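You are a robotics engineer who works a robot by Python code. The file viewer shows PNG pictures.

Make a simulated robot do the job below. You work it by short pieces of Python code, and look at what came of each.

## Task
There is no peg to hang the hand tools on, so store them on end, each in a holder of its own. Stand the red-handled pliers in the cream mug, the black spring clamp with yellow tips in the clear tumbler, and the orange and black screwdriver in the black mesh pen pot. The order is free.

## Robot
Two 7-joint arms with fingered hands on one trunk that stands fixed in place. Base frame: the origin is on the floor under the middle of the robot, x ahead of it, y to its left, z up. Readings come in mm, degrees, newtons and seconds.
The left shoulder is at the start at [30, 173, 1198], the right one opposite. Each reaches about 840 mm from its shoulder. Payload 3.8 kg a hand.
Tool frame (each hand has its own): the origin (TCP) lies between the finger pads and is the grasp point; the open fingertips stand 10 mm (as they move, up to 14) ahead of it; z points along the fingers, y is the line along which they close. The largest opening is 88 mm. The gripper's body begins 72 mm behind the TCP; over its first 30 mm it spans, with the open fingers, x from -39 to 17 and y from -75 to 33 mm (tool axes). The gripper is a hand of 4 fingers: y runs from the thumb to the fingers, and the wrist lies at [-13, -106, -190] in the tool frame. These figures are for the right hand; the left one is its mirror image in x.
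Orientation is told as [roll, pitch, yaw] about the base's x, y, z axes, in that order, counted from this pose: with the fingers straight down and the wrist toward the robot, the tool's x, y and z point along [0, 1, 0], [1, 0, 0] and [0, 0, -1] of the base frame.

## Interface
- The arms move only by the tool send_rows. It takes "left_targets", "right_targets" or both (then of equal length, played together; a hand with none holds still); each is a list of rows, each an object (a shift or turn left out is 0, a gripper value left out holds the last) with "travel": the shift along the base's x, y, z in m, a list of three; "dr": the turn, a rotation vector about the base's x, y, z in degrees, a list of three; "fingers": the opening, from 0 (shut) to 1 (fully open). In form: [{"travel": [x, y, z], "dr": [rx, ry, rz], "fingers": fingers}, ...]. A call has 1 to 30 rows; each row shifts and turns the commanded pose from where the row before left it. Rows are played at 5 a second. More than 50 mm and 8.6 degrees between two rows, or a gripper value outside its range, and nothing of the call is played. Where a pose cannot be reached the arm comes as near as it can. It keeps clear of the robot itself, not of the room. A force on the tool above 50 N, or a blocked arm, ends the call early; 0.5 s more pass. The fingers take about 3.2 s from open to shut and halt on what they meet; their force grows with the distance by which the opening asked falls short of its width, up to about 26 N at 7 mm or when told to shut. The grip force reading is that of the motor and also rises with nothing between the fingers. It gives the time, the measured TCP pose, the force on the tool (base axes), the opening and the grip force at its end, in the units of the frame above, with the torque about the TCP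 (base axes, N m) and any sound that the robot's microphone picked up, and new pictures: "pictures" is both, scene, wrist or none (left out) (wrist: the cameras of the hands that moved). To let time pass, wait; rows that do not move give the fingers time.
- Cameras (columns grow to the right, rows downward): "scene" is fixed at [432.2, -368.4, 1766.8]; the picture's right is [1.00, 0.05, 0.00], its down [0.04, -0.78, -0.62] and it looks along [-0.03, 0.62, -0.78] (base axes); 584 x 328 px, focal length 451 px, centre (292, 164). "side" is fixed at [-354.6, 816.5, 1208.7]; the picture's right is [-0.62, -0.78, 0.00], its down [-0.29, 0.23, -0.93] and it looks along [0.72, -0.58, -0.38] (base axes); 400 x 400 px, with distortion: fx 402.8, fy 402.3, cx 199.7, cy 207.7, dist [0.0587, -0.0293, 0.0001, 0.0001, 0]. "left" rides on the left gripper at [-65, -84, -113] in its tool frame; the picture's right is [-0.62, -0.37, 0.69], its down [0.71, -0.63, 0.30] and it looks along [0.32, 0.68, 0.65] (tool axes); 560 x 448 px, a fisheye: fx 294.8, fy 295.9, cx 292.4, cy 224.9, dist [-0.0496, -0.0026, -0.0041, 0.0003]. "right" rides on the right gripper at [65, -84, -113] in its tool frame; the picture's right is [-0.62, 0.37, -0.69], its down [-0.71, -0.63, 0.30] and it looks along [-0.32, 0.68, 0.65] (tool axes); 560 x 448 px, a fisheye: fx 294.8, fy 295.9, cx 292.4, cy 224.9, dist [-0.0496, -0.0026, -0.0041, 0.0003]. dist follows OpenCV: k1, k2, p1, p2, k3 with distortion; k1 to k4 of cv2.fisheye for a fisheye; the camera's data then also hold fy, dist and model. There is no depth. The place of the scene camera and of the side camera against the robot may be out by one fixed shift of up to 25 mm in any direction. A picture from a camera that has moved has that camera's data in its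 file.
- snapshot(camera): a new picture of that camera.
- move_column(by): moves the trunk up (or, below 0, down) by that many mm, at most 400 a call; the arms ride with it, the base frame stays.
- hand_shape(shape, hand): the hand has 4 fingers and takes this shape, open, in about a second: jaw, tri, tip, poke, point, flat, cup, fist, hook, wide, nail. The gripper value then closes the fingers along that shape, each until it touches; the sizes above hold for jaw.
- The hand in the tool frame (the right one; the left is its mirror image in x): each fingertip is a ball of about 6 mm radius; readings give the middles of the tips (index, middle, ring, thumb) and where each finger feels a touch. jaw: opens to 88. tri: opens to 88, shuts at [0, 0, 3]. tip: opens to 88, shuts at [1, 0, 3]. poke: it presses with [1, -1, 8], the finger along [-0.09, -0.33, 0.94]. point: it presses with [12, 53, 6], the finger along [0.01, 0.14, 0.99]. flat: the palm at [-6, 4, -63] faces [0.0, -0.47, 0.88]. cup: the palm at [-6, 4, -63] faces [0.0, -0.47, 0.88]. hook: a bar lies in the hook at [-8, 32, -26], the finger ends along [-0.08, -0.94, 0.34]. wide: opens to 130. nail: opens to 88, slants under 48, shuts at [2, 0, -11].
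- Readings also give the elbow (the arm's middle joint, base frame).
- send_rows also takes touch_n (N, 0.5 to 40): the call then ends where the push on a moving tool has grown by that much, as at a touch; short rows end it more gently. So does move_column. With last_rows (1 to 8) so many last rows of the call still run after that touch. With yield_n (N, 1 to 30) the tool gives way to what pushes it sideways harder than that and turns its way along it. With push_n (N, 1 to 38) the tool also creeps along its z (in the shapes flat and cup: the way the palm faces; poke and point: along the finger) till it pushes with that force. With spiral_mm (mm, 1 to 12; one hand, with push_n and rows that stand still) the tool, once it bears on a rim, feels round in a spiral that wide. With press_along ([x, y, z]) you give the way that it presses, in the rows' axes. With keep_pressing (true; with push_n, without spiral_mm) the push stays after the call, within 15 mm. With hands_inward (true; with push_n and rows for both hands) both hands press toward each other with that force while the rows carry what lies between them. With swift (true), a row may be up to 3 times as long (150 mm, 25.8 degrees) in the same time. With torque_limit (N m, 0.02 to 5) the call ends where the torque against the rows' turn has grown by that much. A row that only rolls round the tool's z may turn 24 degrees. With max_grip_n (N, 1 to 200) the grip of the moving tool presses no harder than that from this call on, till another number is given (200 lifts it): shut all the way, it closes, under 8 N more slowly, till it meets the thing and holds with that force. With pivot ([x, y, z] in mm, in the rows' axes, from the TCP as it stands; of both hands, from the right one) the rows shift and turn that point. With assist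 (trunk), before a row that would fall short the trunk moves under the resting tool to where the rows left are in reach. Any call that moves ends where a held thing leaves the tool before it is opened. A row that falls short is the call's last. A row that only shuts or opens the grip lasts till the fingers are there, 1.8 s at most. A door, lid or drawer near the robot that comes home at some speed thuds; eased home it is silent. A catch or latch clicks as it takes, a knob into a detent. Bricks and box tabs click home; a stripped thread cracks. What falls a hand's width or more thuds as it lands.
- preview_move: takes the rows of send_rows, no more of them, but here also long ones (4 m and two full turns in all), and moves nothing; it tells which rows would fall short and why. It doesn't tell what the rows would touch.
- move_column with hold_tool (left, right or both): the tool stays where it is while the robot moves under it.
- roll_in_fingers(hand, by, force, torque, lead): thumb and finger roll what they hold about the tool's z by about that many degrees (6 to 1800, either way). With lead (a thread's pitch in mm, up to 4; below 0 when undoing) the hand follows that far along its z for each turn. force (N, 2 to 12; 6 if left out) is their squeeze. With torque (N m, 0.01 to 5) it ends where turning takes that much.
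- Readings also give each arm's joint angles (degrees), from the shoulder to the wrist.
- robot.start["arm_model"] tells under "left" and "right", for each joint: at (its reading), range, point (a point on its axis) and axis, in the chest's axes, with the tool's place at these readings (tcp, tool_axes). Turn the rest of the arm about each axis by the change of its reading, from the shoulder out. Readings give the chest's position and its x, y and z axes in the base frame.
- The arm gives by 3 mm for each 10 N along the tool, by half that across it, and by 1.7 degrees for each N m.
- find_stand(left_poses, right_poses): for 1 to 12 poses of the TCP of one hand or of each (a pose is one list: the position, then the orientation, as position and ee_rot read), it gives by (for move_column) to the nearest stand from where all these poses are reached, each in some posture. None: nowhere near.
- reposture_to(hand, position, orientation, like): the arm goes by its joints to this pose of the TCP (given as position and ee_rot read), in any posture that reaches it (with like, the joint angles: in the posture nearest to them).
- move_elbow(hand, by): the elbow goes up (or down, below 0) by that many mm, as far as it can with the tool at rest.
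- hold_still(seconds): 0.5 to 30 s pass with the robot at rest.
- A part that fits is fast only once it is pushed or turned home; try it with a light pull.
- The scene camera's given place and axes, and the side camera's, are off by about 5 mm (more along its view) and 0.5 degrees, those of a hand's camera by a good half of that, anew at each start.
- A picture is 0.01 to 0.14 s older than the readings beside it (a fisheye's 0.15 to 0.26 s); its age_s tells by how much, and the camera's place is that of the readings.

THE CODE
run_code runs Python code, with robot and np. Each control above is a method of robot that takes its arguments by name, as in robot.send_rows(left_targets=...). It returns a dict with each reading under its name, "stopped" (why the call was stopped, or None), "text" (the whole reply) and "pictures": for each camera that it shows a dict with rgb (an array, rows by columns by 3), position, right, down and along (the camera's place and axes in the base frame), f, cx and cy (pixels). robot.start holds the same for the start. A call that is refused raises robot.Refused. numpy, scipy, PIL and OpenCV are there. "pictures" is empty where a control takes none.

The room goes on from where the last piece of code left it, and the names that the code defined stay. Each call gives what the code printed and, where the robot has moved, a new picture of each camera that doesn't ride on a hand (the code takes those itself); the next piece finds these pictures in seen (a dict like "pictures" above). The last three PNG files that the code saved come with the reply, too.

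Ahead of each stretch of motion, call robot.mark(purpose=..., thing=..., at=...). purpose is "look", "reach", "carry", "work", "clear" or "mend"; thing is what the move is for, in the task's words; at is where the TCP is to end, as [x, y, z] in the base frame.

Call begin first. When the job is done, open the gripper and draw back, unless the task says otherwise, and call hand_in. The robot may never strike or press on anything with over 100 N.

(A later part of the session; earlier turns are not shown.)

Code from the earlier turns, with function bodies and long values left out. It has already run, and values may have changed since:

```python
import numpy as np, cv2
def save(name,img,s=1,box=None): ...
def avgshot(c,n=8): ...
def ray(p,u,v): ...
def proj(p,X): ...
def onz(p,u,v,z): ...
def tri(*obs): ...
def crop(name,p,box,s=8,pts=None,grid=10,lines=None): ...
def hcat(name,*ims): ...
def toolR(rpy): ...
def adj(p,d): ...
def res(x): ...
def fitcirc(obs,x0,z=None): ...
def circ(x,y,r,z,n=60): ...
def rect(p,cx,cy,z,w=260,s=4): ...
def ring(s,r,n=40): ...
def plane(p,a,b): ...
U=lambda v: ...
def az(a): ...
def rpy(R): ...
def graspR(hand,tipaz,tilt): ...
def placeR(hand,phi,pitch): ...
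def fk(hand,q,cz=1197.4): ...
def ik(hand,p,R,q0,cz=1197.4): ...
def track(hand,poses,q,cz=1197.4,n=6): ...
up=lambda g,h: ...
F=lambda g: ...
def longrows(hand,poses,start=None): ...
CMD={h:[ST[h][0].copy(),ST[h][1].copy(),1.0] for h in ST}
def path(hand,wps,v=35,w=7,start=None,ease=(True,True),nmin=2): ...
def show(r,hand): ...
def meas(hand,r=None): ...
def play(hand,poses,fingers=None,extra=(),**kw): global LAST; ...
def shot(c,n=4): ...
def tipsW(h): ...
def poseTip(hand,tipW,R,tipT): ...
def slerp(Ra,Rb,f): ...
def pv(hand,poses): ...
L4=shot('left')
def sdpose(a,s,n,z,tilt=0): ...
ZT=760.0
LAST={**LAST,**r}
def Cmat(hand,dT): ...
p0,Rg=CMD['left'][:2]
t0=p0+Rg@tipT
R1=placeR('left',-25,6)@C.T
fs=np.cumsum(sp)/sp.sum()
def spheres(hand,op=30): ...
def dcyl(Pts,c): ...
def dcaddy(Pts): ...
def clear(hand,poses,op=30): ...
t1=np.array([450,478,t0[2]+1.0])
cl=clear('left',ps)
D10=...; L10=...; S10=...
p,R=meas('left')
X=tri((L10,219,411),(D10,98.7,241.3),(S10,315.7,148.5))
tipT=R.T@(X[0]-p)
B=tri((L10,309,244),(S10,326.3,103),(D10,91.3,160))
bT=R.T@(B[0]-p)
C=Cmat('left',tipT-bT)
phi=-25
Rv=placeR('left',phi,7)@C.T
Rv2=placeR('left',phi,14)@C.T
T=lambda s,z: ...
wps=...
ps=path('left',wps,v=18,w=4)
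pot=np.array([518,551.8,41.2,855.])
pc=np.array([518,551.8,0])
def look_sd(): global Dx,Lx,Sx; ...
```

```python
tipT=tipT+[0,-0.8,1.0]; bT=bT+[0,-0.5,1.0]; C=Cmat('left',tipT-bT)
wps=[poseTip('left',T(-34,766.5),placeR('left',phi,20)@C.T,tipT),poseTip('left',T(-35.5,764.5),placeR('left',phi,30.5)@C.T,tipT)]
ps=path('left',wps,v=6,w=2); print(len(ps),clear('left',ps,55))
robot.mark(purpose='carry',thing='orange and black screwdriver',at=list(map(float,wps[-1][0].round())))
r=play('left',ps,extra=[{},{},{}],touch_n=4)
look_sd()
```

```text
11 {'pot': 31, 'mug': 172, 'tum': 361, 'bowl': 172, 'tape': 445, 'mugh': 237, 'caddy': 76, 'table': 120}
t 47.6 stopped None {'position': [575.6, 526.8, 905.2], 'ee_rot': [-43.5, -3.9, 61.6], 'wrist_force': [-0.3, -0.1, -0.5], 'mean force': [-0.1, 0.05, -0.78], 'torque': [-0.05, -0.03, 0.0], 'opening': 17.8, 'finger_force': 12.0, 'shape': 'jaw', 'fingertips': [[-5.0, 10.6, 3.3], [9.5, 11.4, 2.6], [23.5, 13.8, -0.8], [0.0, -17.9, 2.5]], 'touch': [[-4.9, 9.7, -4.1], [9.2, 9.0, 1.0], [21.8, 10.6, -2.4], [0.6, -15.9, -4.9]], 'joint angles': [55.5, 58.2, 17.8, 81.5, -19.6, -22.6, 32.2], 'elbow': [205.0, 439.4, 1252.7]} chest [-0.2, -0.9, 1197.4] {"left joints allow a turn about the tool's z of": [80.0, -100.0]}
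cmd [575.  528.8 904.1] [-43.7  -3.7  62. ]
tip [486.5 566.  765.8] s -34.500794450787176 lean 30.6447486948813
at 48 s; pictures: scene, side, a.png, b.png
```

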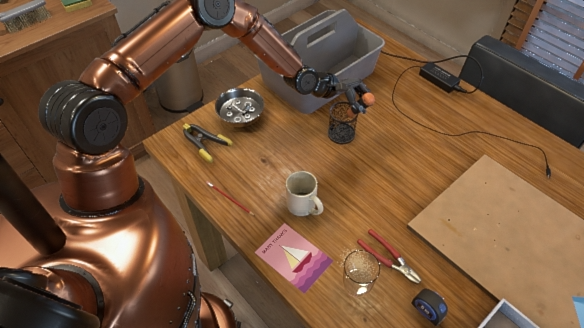

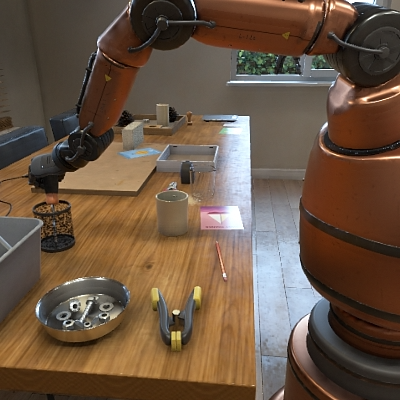

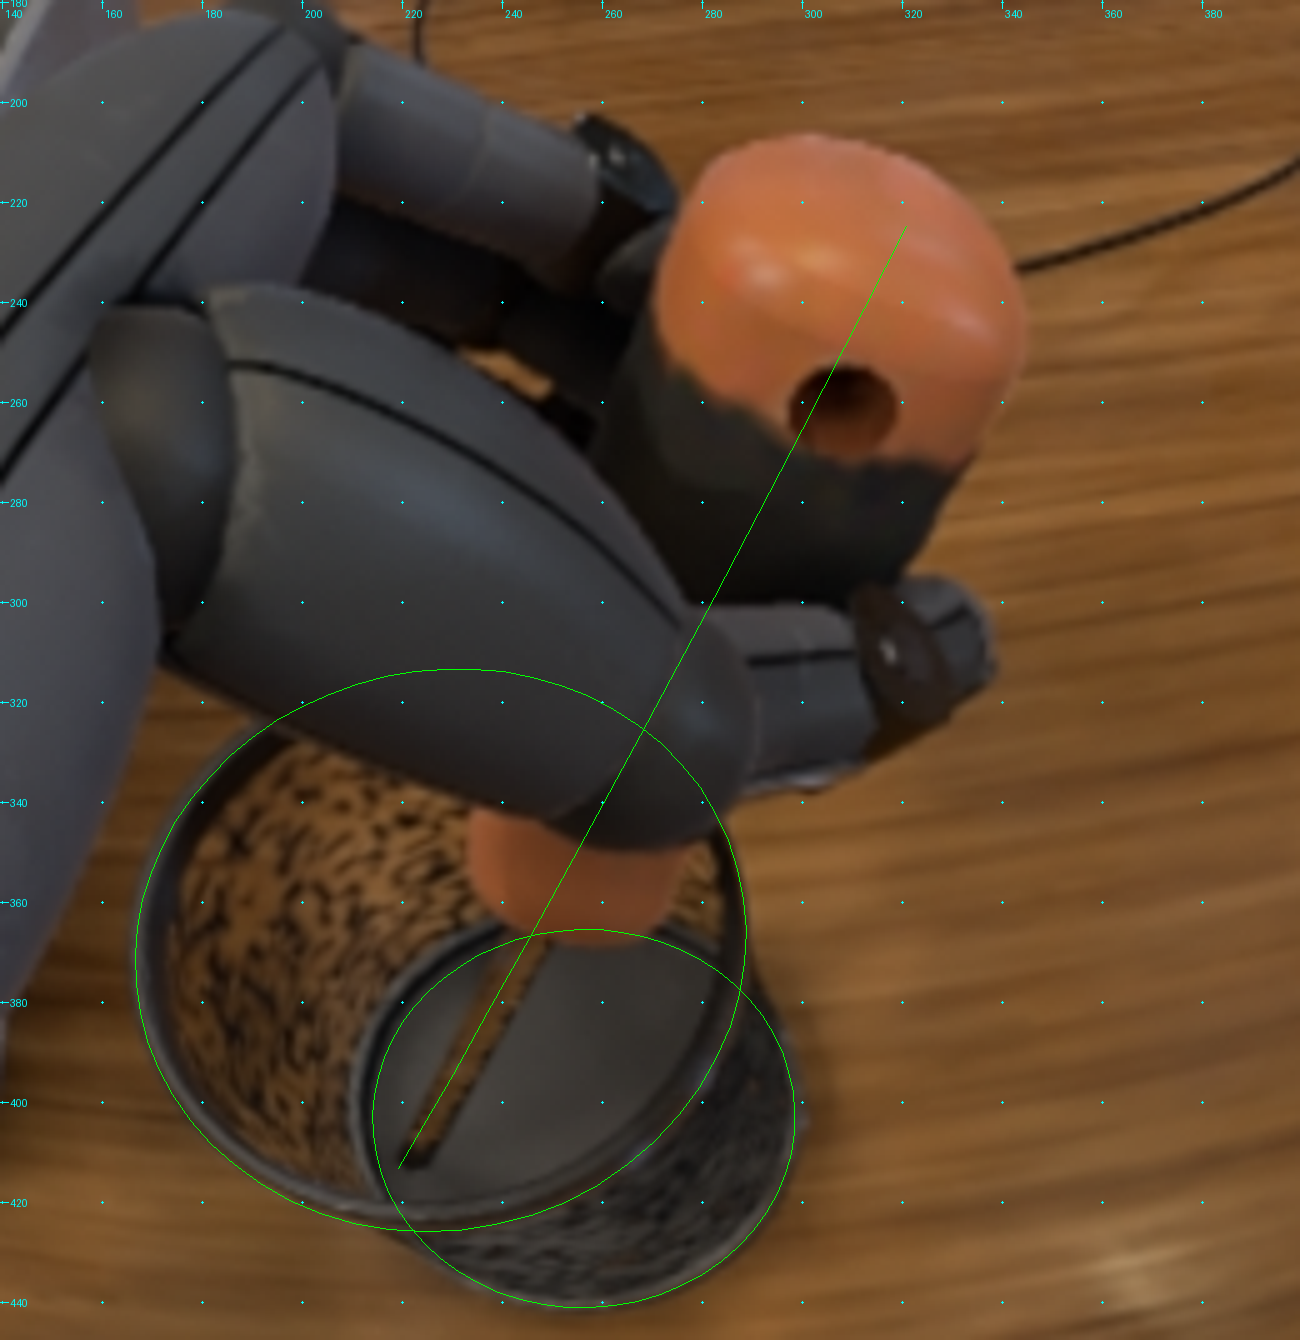

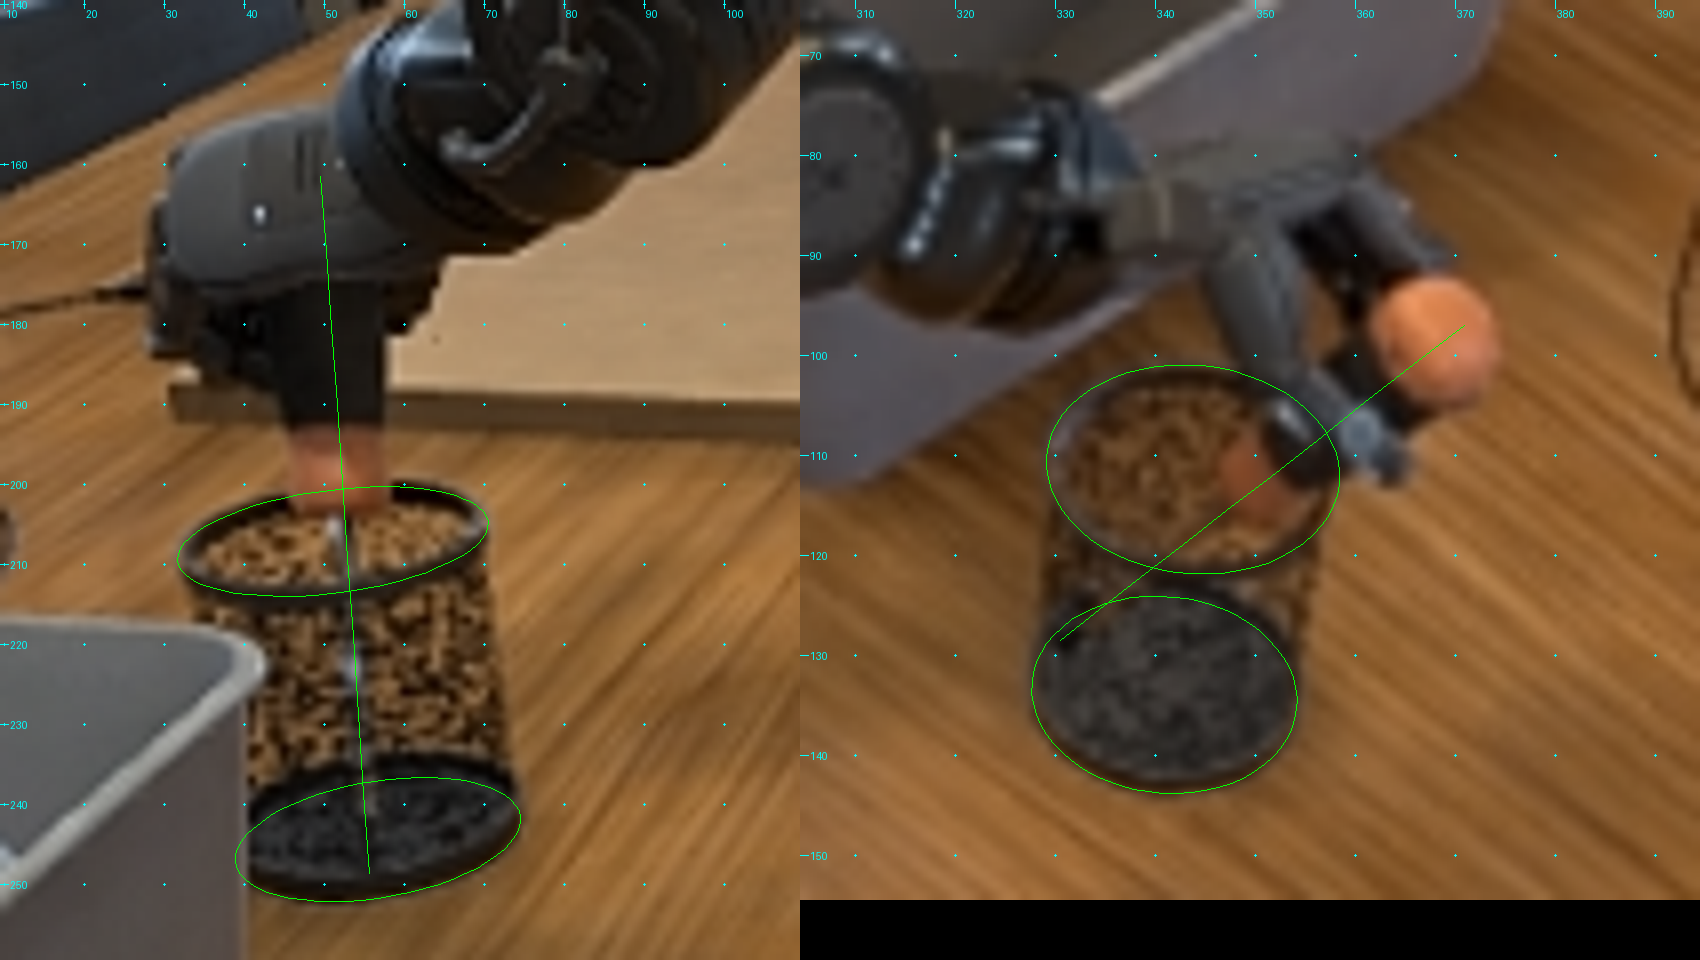

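```python
tipT=tipT+[-0.5,-0.3,2.2]; bT=bT+[0,0,-0.6]; C=Cmat('left',tipT-bT)
w=poseTip('left',T(-36.3,762.3),placeR('left',phi,32.7)@C.T,tipT)
ps=path('left',[w],v=2.5,w=1); print(len(ps))
robot.mark(purpose='carry',thing='orange and black screwdriver',at=list(map(float,w[0].round())))
r=play('left',ps,extra=[{},{},{},{},{}],touch_n=3)
look_sd()
```

```text
6
t 50.0 stopped None {'position': [578.1, 525.4, 899.7], 'ee_rot': [-40.7, -3.6, 61.4], 'wrist_force': [-0.3, 0.3, 1.0], 'mean force': [0.28, 0.25, 1.44], 'torque': [0.01, 0.01, 0.0], 'opening': 17.1, 'finger_force': 11.5, 'shape': 'jaw', 'fingertips': [[-5.0, 10.6, 3.3], [9.5, 11.4, 2.6], [23.5, 13.8, -0.8], [-0.8, -17.4, 2.1]], 'touch': [[-4.6, 9.5, -3.4], [8.4, 8.8, 0.1], [22.1, 10.6, -2.0], [-0.1, -16.1, -6.0]], 'joint angles': [51.8, 58.0, 13.9, 80.4, -15.4, -21.2, 30.3], 'elbow': [215.8, 431.8, 1254.7]} chest [-0.4, -1.1, 1197.4] {"left joints allow a turn about the tool's z of": [80.0, -90.0]}
cmd [579.3 526.8 898. ] [-40.6  -3.7  61.8]
tip [484.3 566.1 763.9] s -36.557742804110745 lean 32.60736780732057
at 50 s; pictures: scene, side, a.png, b.png
```

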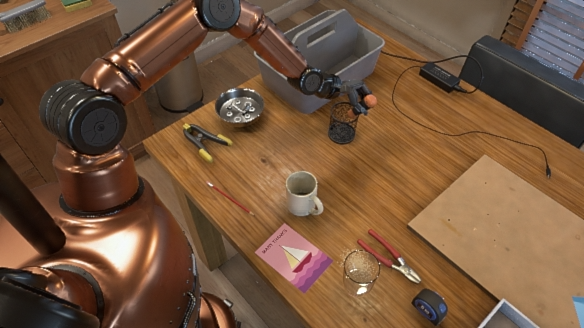

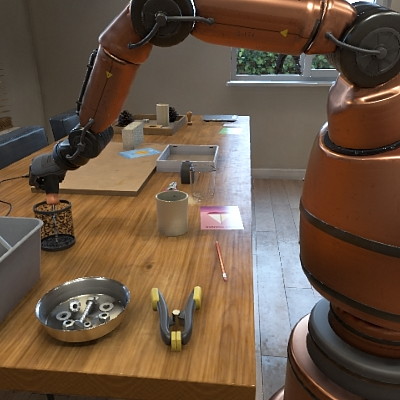

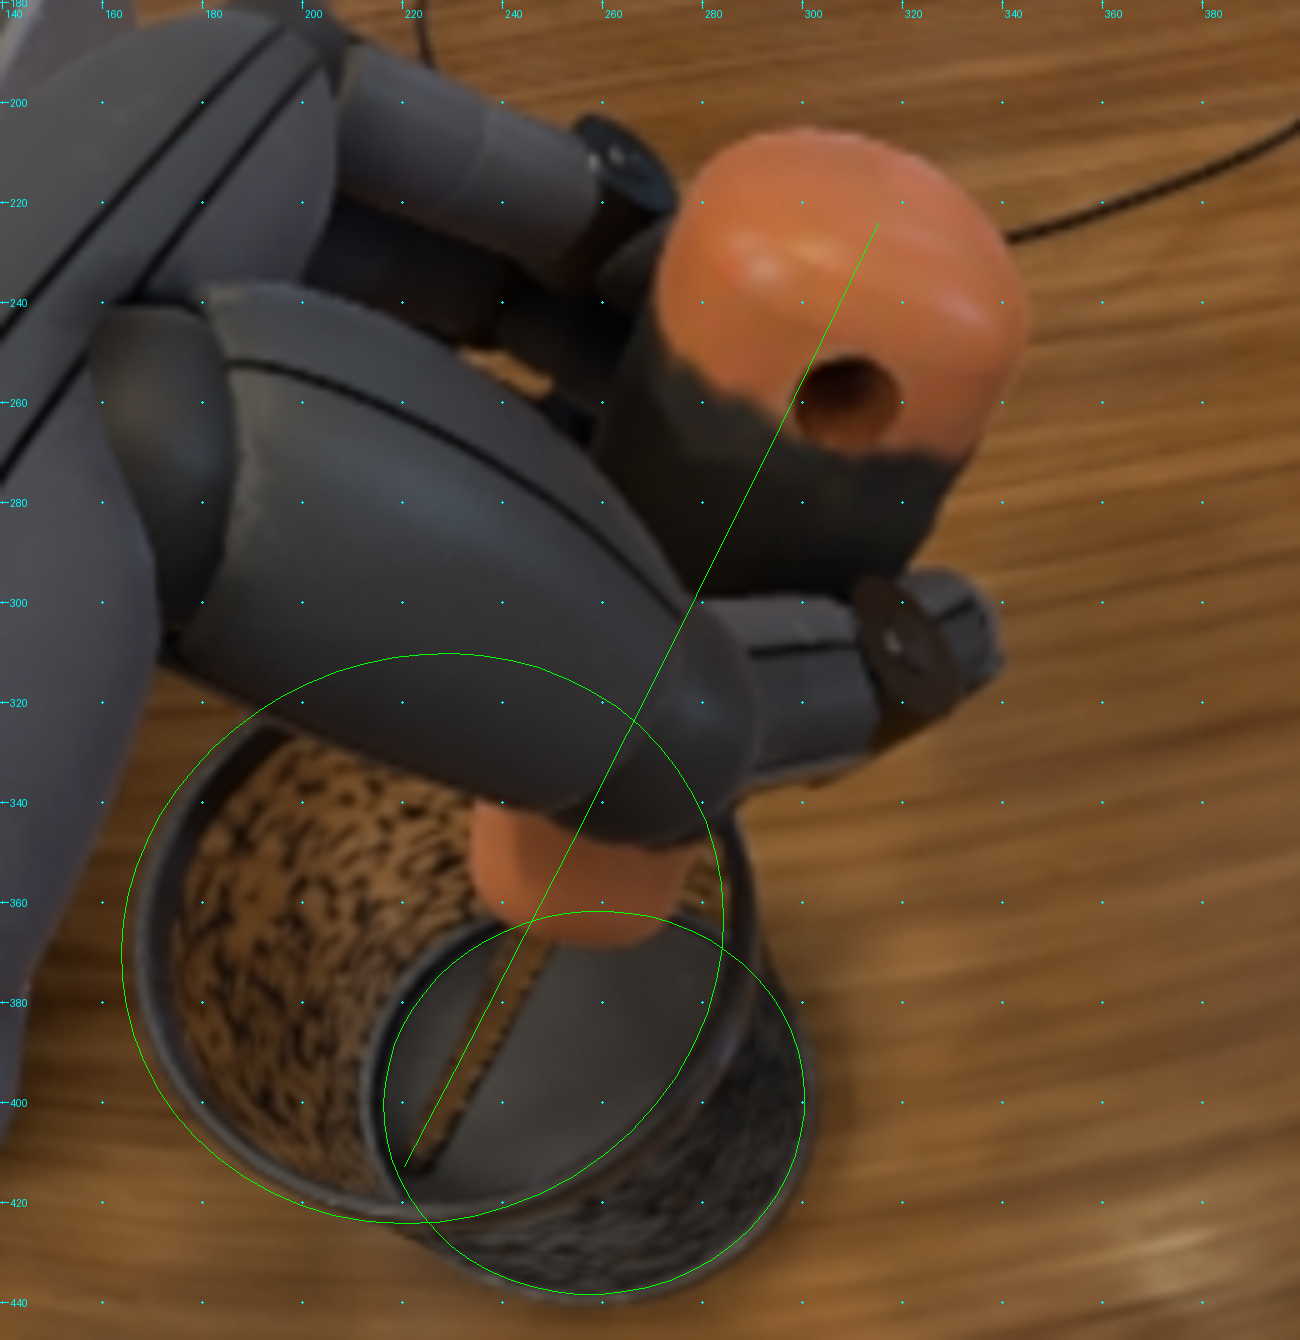

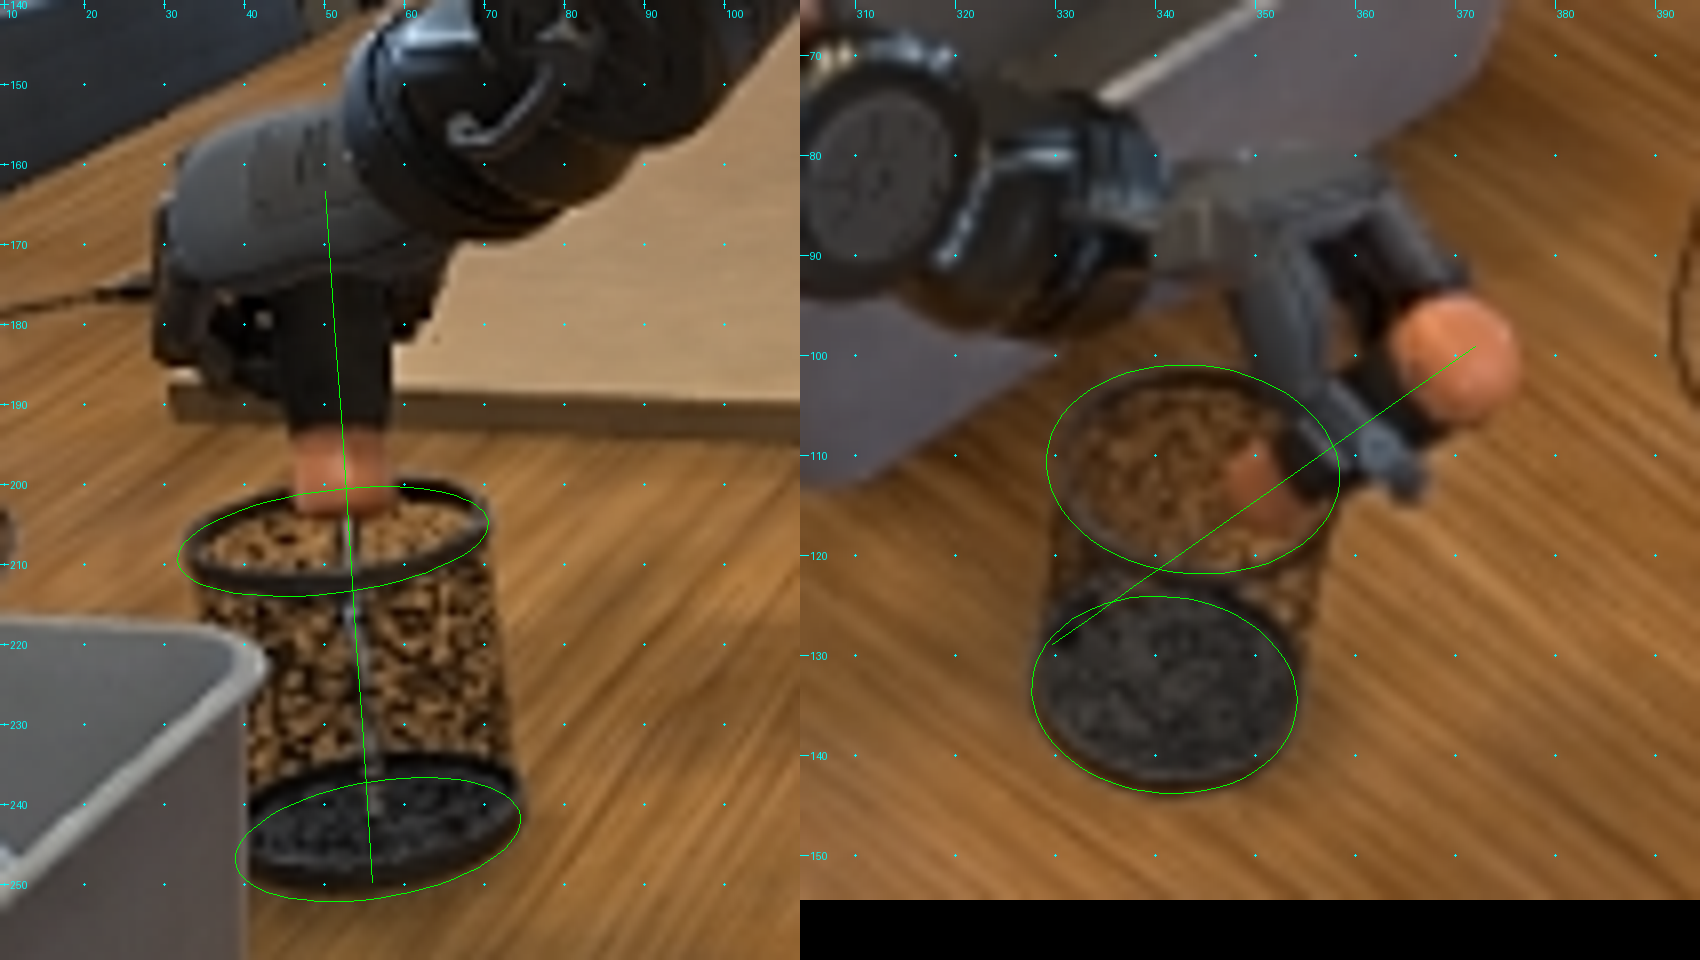

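```python
robot.mark(purpose='clear',thing='orange and black screwdriver',at=list(map(float,CMD['left'][0].round())))
r=play('left',[],extra=[{'fingers':0.22},{'fingers':0.26},{'fingers':0.30},{},{},{},{}])
look_sd()
```

```text
t 52.0 stopped None {'position': [578.7, 524.8, 900.0], 'ee_rot': [-40.7, -3.6, 61.4], 'wrist_force': [-0.3, 0.9, 0.7], 'mean force': [0.06, -0.13, 0.21], 'torque': [0.01, -0.02, -0.02], 'opening': 27.0, 'finger_force': 0.0, 'shape': 'jaw', 'fingertips': [[-4.9, 18.6, 2.5], [9.2, 20.0, 2.8], [23.2, 19.9, 0.4], [0.5, -20.5, 1.5]], 'joint angles': [51.8, 58.1, 13.9, 80.3, -15.3, -21.2, 30.3], 'elbow': [216.9, 432.6, 1254.9]} chest [-0.2, -1.0, 1197.4] {"left joints allow a turn about the tool's z of": [80.0, -90.0]}
cmd [579.3 526.8 898. ] [-40.6  -3.7  61.8]
tip [484.9 565.5 764.2] s -35.76038717484431 lean 32.60736780732057
at 52 s; pictures: scene, side, a.png, b.png
```

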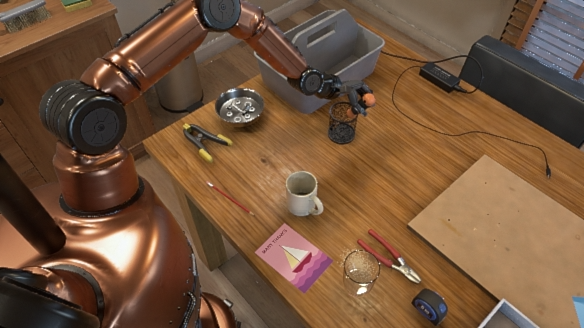

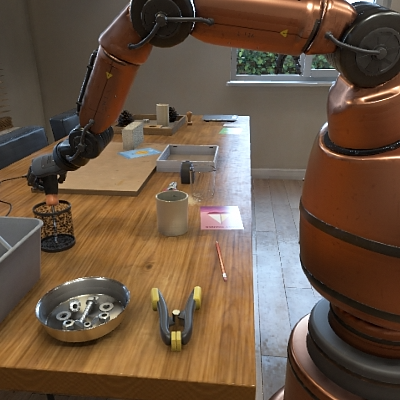

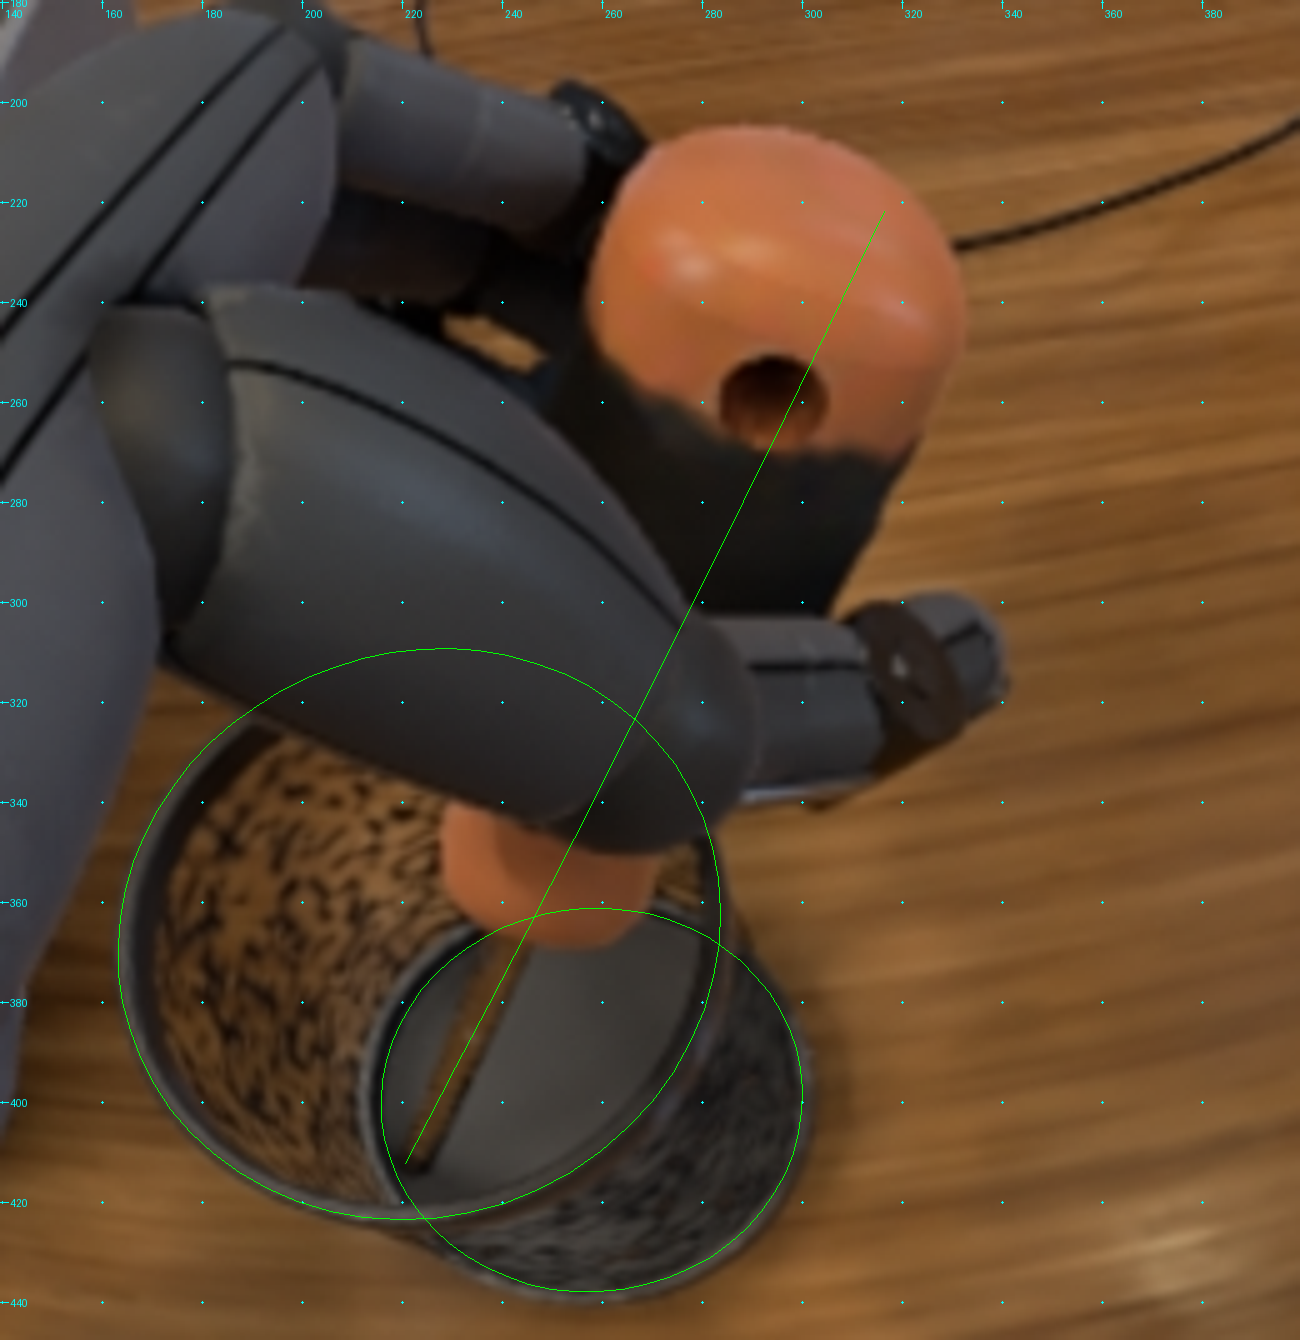

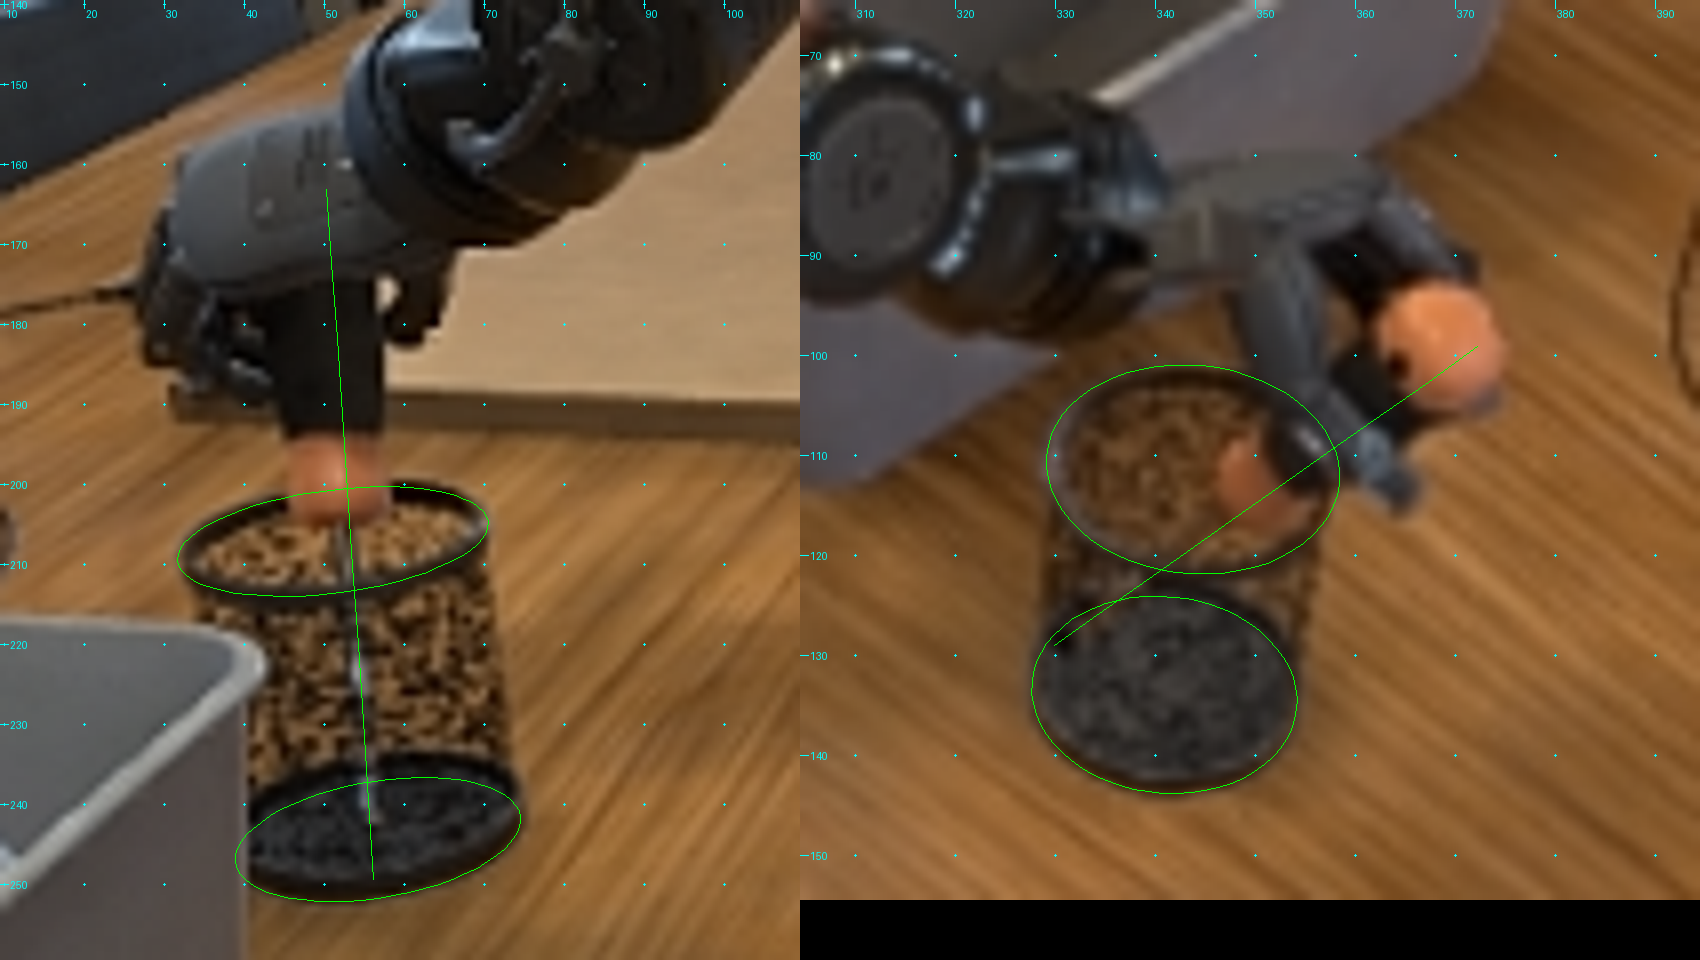

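```python
p0,Rg=CMD['left'][:2]
cj=np.array([52,541,0.]); ca=-36.0
def cpose(s,z,tilt=0,n=0): return (cj+az(ca)*s+az(ca+90)*n+[0,0,z],graspR('left',ca+180,tilt))
hC=cpose(130,835,3)
w1=(p0-Rg[:,2]*60,Rg)
w2=([410,520,955],slerp(Rg,hC[1],.45))
w3=([230,480,885],slerp(Rg,hC[1],.92))
ps=path('left',[w1,w2,w3,hC],v=36,w=6); print(len(ps),clear('left',ps,130))
r=pv('left',ps+[cpose(130,770,3)])
```

```text
16 {'pot': 56, 'mug': 151, 'tum': 340, 'bowl': 27, 'tape': 423, 'mugh': 222, 'caddy': 59, 'table': 64}
every row is in reach
left fingertips at the last pose, as now bent (base frame): [[172.0, 476.0, 767.0], [160.0, 484.0, 768.0], [150.0, 493.0, 771.0], [145.0, 447.0, 768.0]]
at 52 s; pictures: scene, side
```

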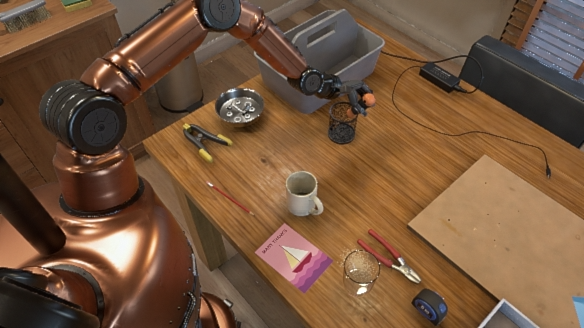

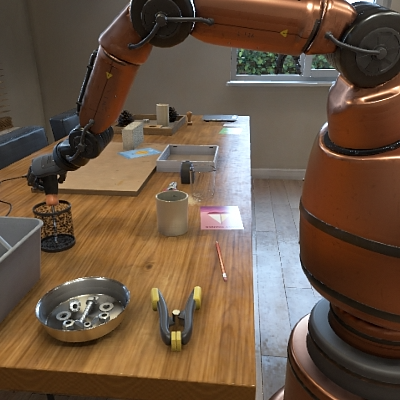

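```python
def capclear(hand,poses,A,B,r,op):
    sp=spheres(hand,op); A=np.array(A,float);B=np.array(B,float); o=[]
    for p,R in poses:
        Pts=np.array(p)+sp[:,:3]@R.T; t=np.clip((Pts-A)@(B-A)/((B-A)@(B-A)),0,1)
        o.append((np.linalg.norm(Pts-A-t[:,None]*(B-A),axis=1)-r-sp[:,3]).min())
    return np.round(o)
sdA=T(-36,763); sdB=sdA+190*(az(phi)*np.sin(np.radians(31))+[0,0,np.cos(np.radians(31))])
cc=capclear('left',[(p0,Rg)]+ps,sdA,sdB,17,110); print(cc)
if cc.min()>8:
    robot.mark(purpose='clear',thing='orange and black screwdriver',at=list(map(float,hC[0].round())))
    r=robot.hand_shape(shape='wide',hand='left'); LAST={**LAST,**r}; show(r,'left')
    r=play('left',ps,fingers=0.85)
    L11=shot('left'); D11=shot('side'); S11=shot('scene')
    crop('a.png',L11,(0,0,560,448),3,grid=20)
    hcat('b.png',crop('b.png',D11,(10,140,110,260),8),crop('b.png',S11,(305,65,395,155),10))
    crop('c.png',D11,(100,200,260,360),8)
```

```text
[ 15.  21.  30.  47.  54.  68.  88. 112. 136. 157. 177. 197. 216. 236.
 256. 270. 277.]
t 52.9 stopped None {'position': [578.7, 524.8, 899.9], 'ee_rot': [-40.7, -3.6, 61.4], 'wrist_force': [0.3, 0.6, -0.6], 'torque': [0.01, 0.03, -0.02], 'opening': 124.8, 'finger_force': 0.0, 'shape': 'wide', 'fingertips': [[-4.1, 69.1, -10.5], [8.8, 66.1, -8.0], [22.9, 65.1, -10.1], [1.1, -69.2, -10.4]], 'joint angles': [51.8, 58.1, 13.9, 80.3, -15.3, -21.2, 30.3], 'elbow': [216.9, 432.6, 1254.9]} chest [-0.2, -1.0, 1197.4] {}
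t 56.6 stopped None {'position': [155.6, 461.3, 834.3], 'ee_rot': [2.8, 0.4, 53.6], 'wrist_force': [0.6, -0.7, 0.7], 'torque': [-0.03, 0.0, 0.02], 'opening': 111.5, 'finger_force': 0.0, 'shape': 'wide', 'fingertips': [[-5.8, 60.2, -5.1], [9.0, 60.9, -3.0], [23.1, 62.3, -6.3], [-0.1, -61.5, -5.0]], 'joint angles': [56.5, 46.3, -20.7, 141.1, -13.6, -62.5, -1.7], 'elbow': [163.4, 449.7, 1308.2]} chest [-0.3, -1.0, 1197.4] {"left joints allow a turn about the tool's z of": [320.0, -350.0]}
cmd [157.2 464.6 835. ] [ 3.  0. 54.]
at 57 s; pictures: scene, side, a.png, b.png, c.png
```

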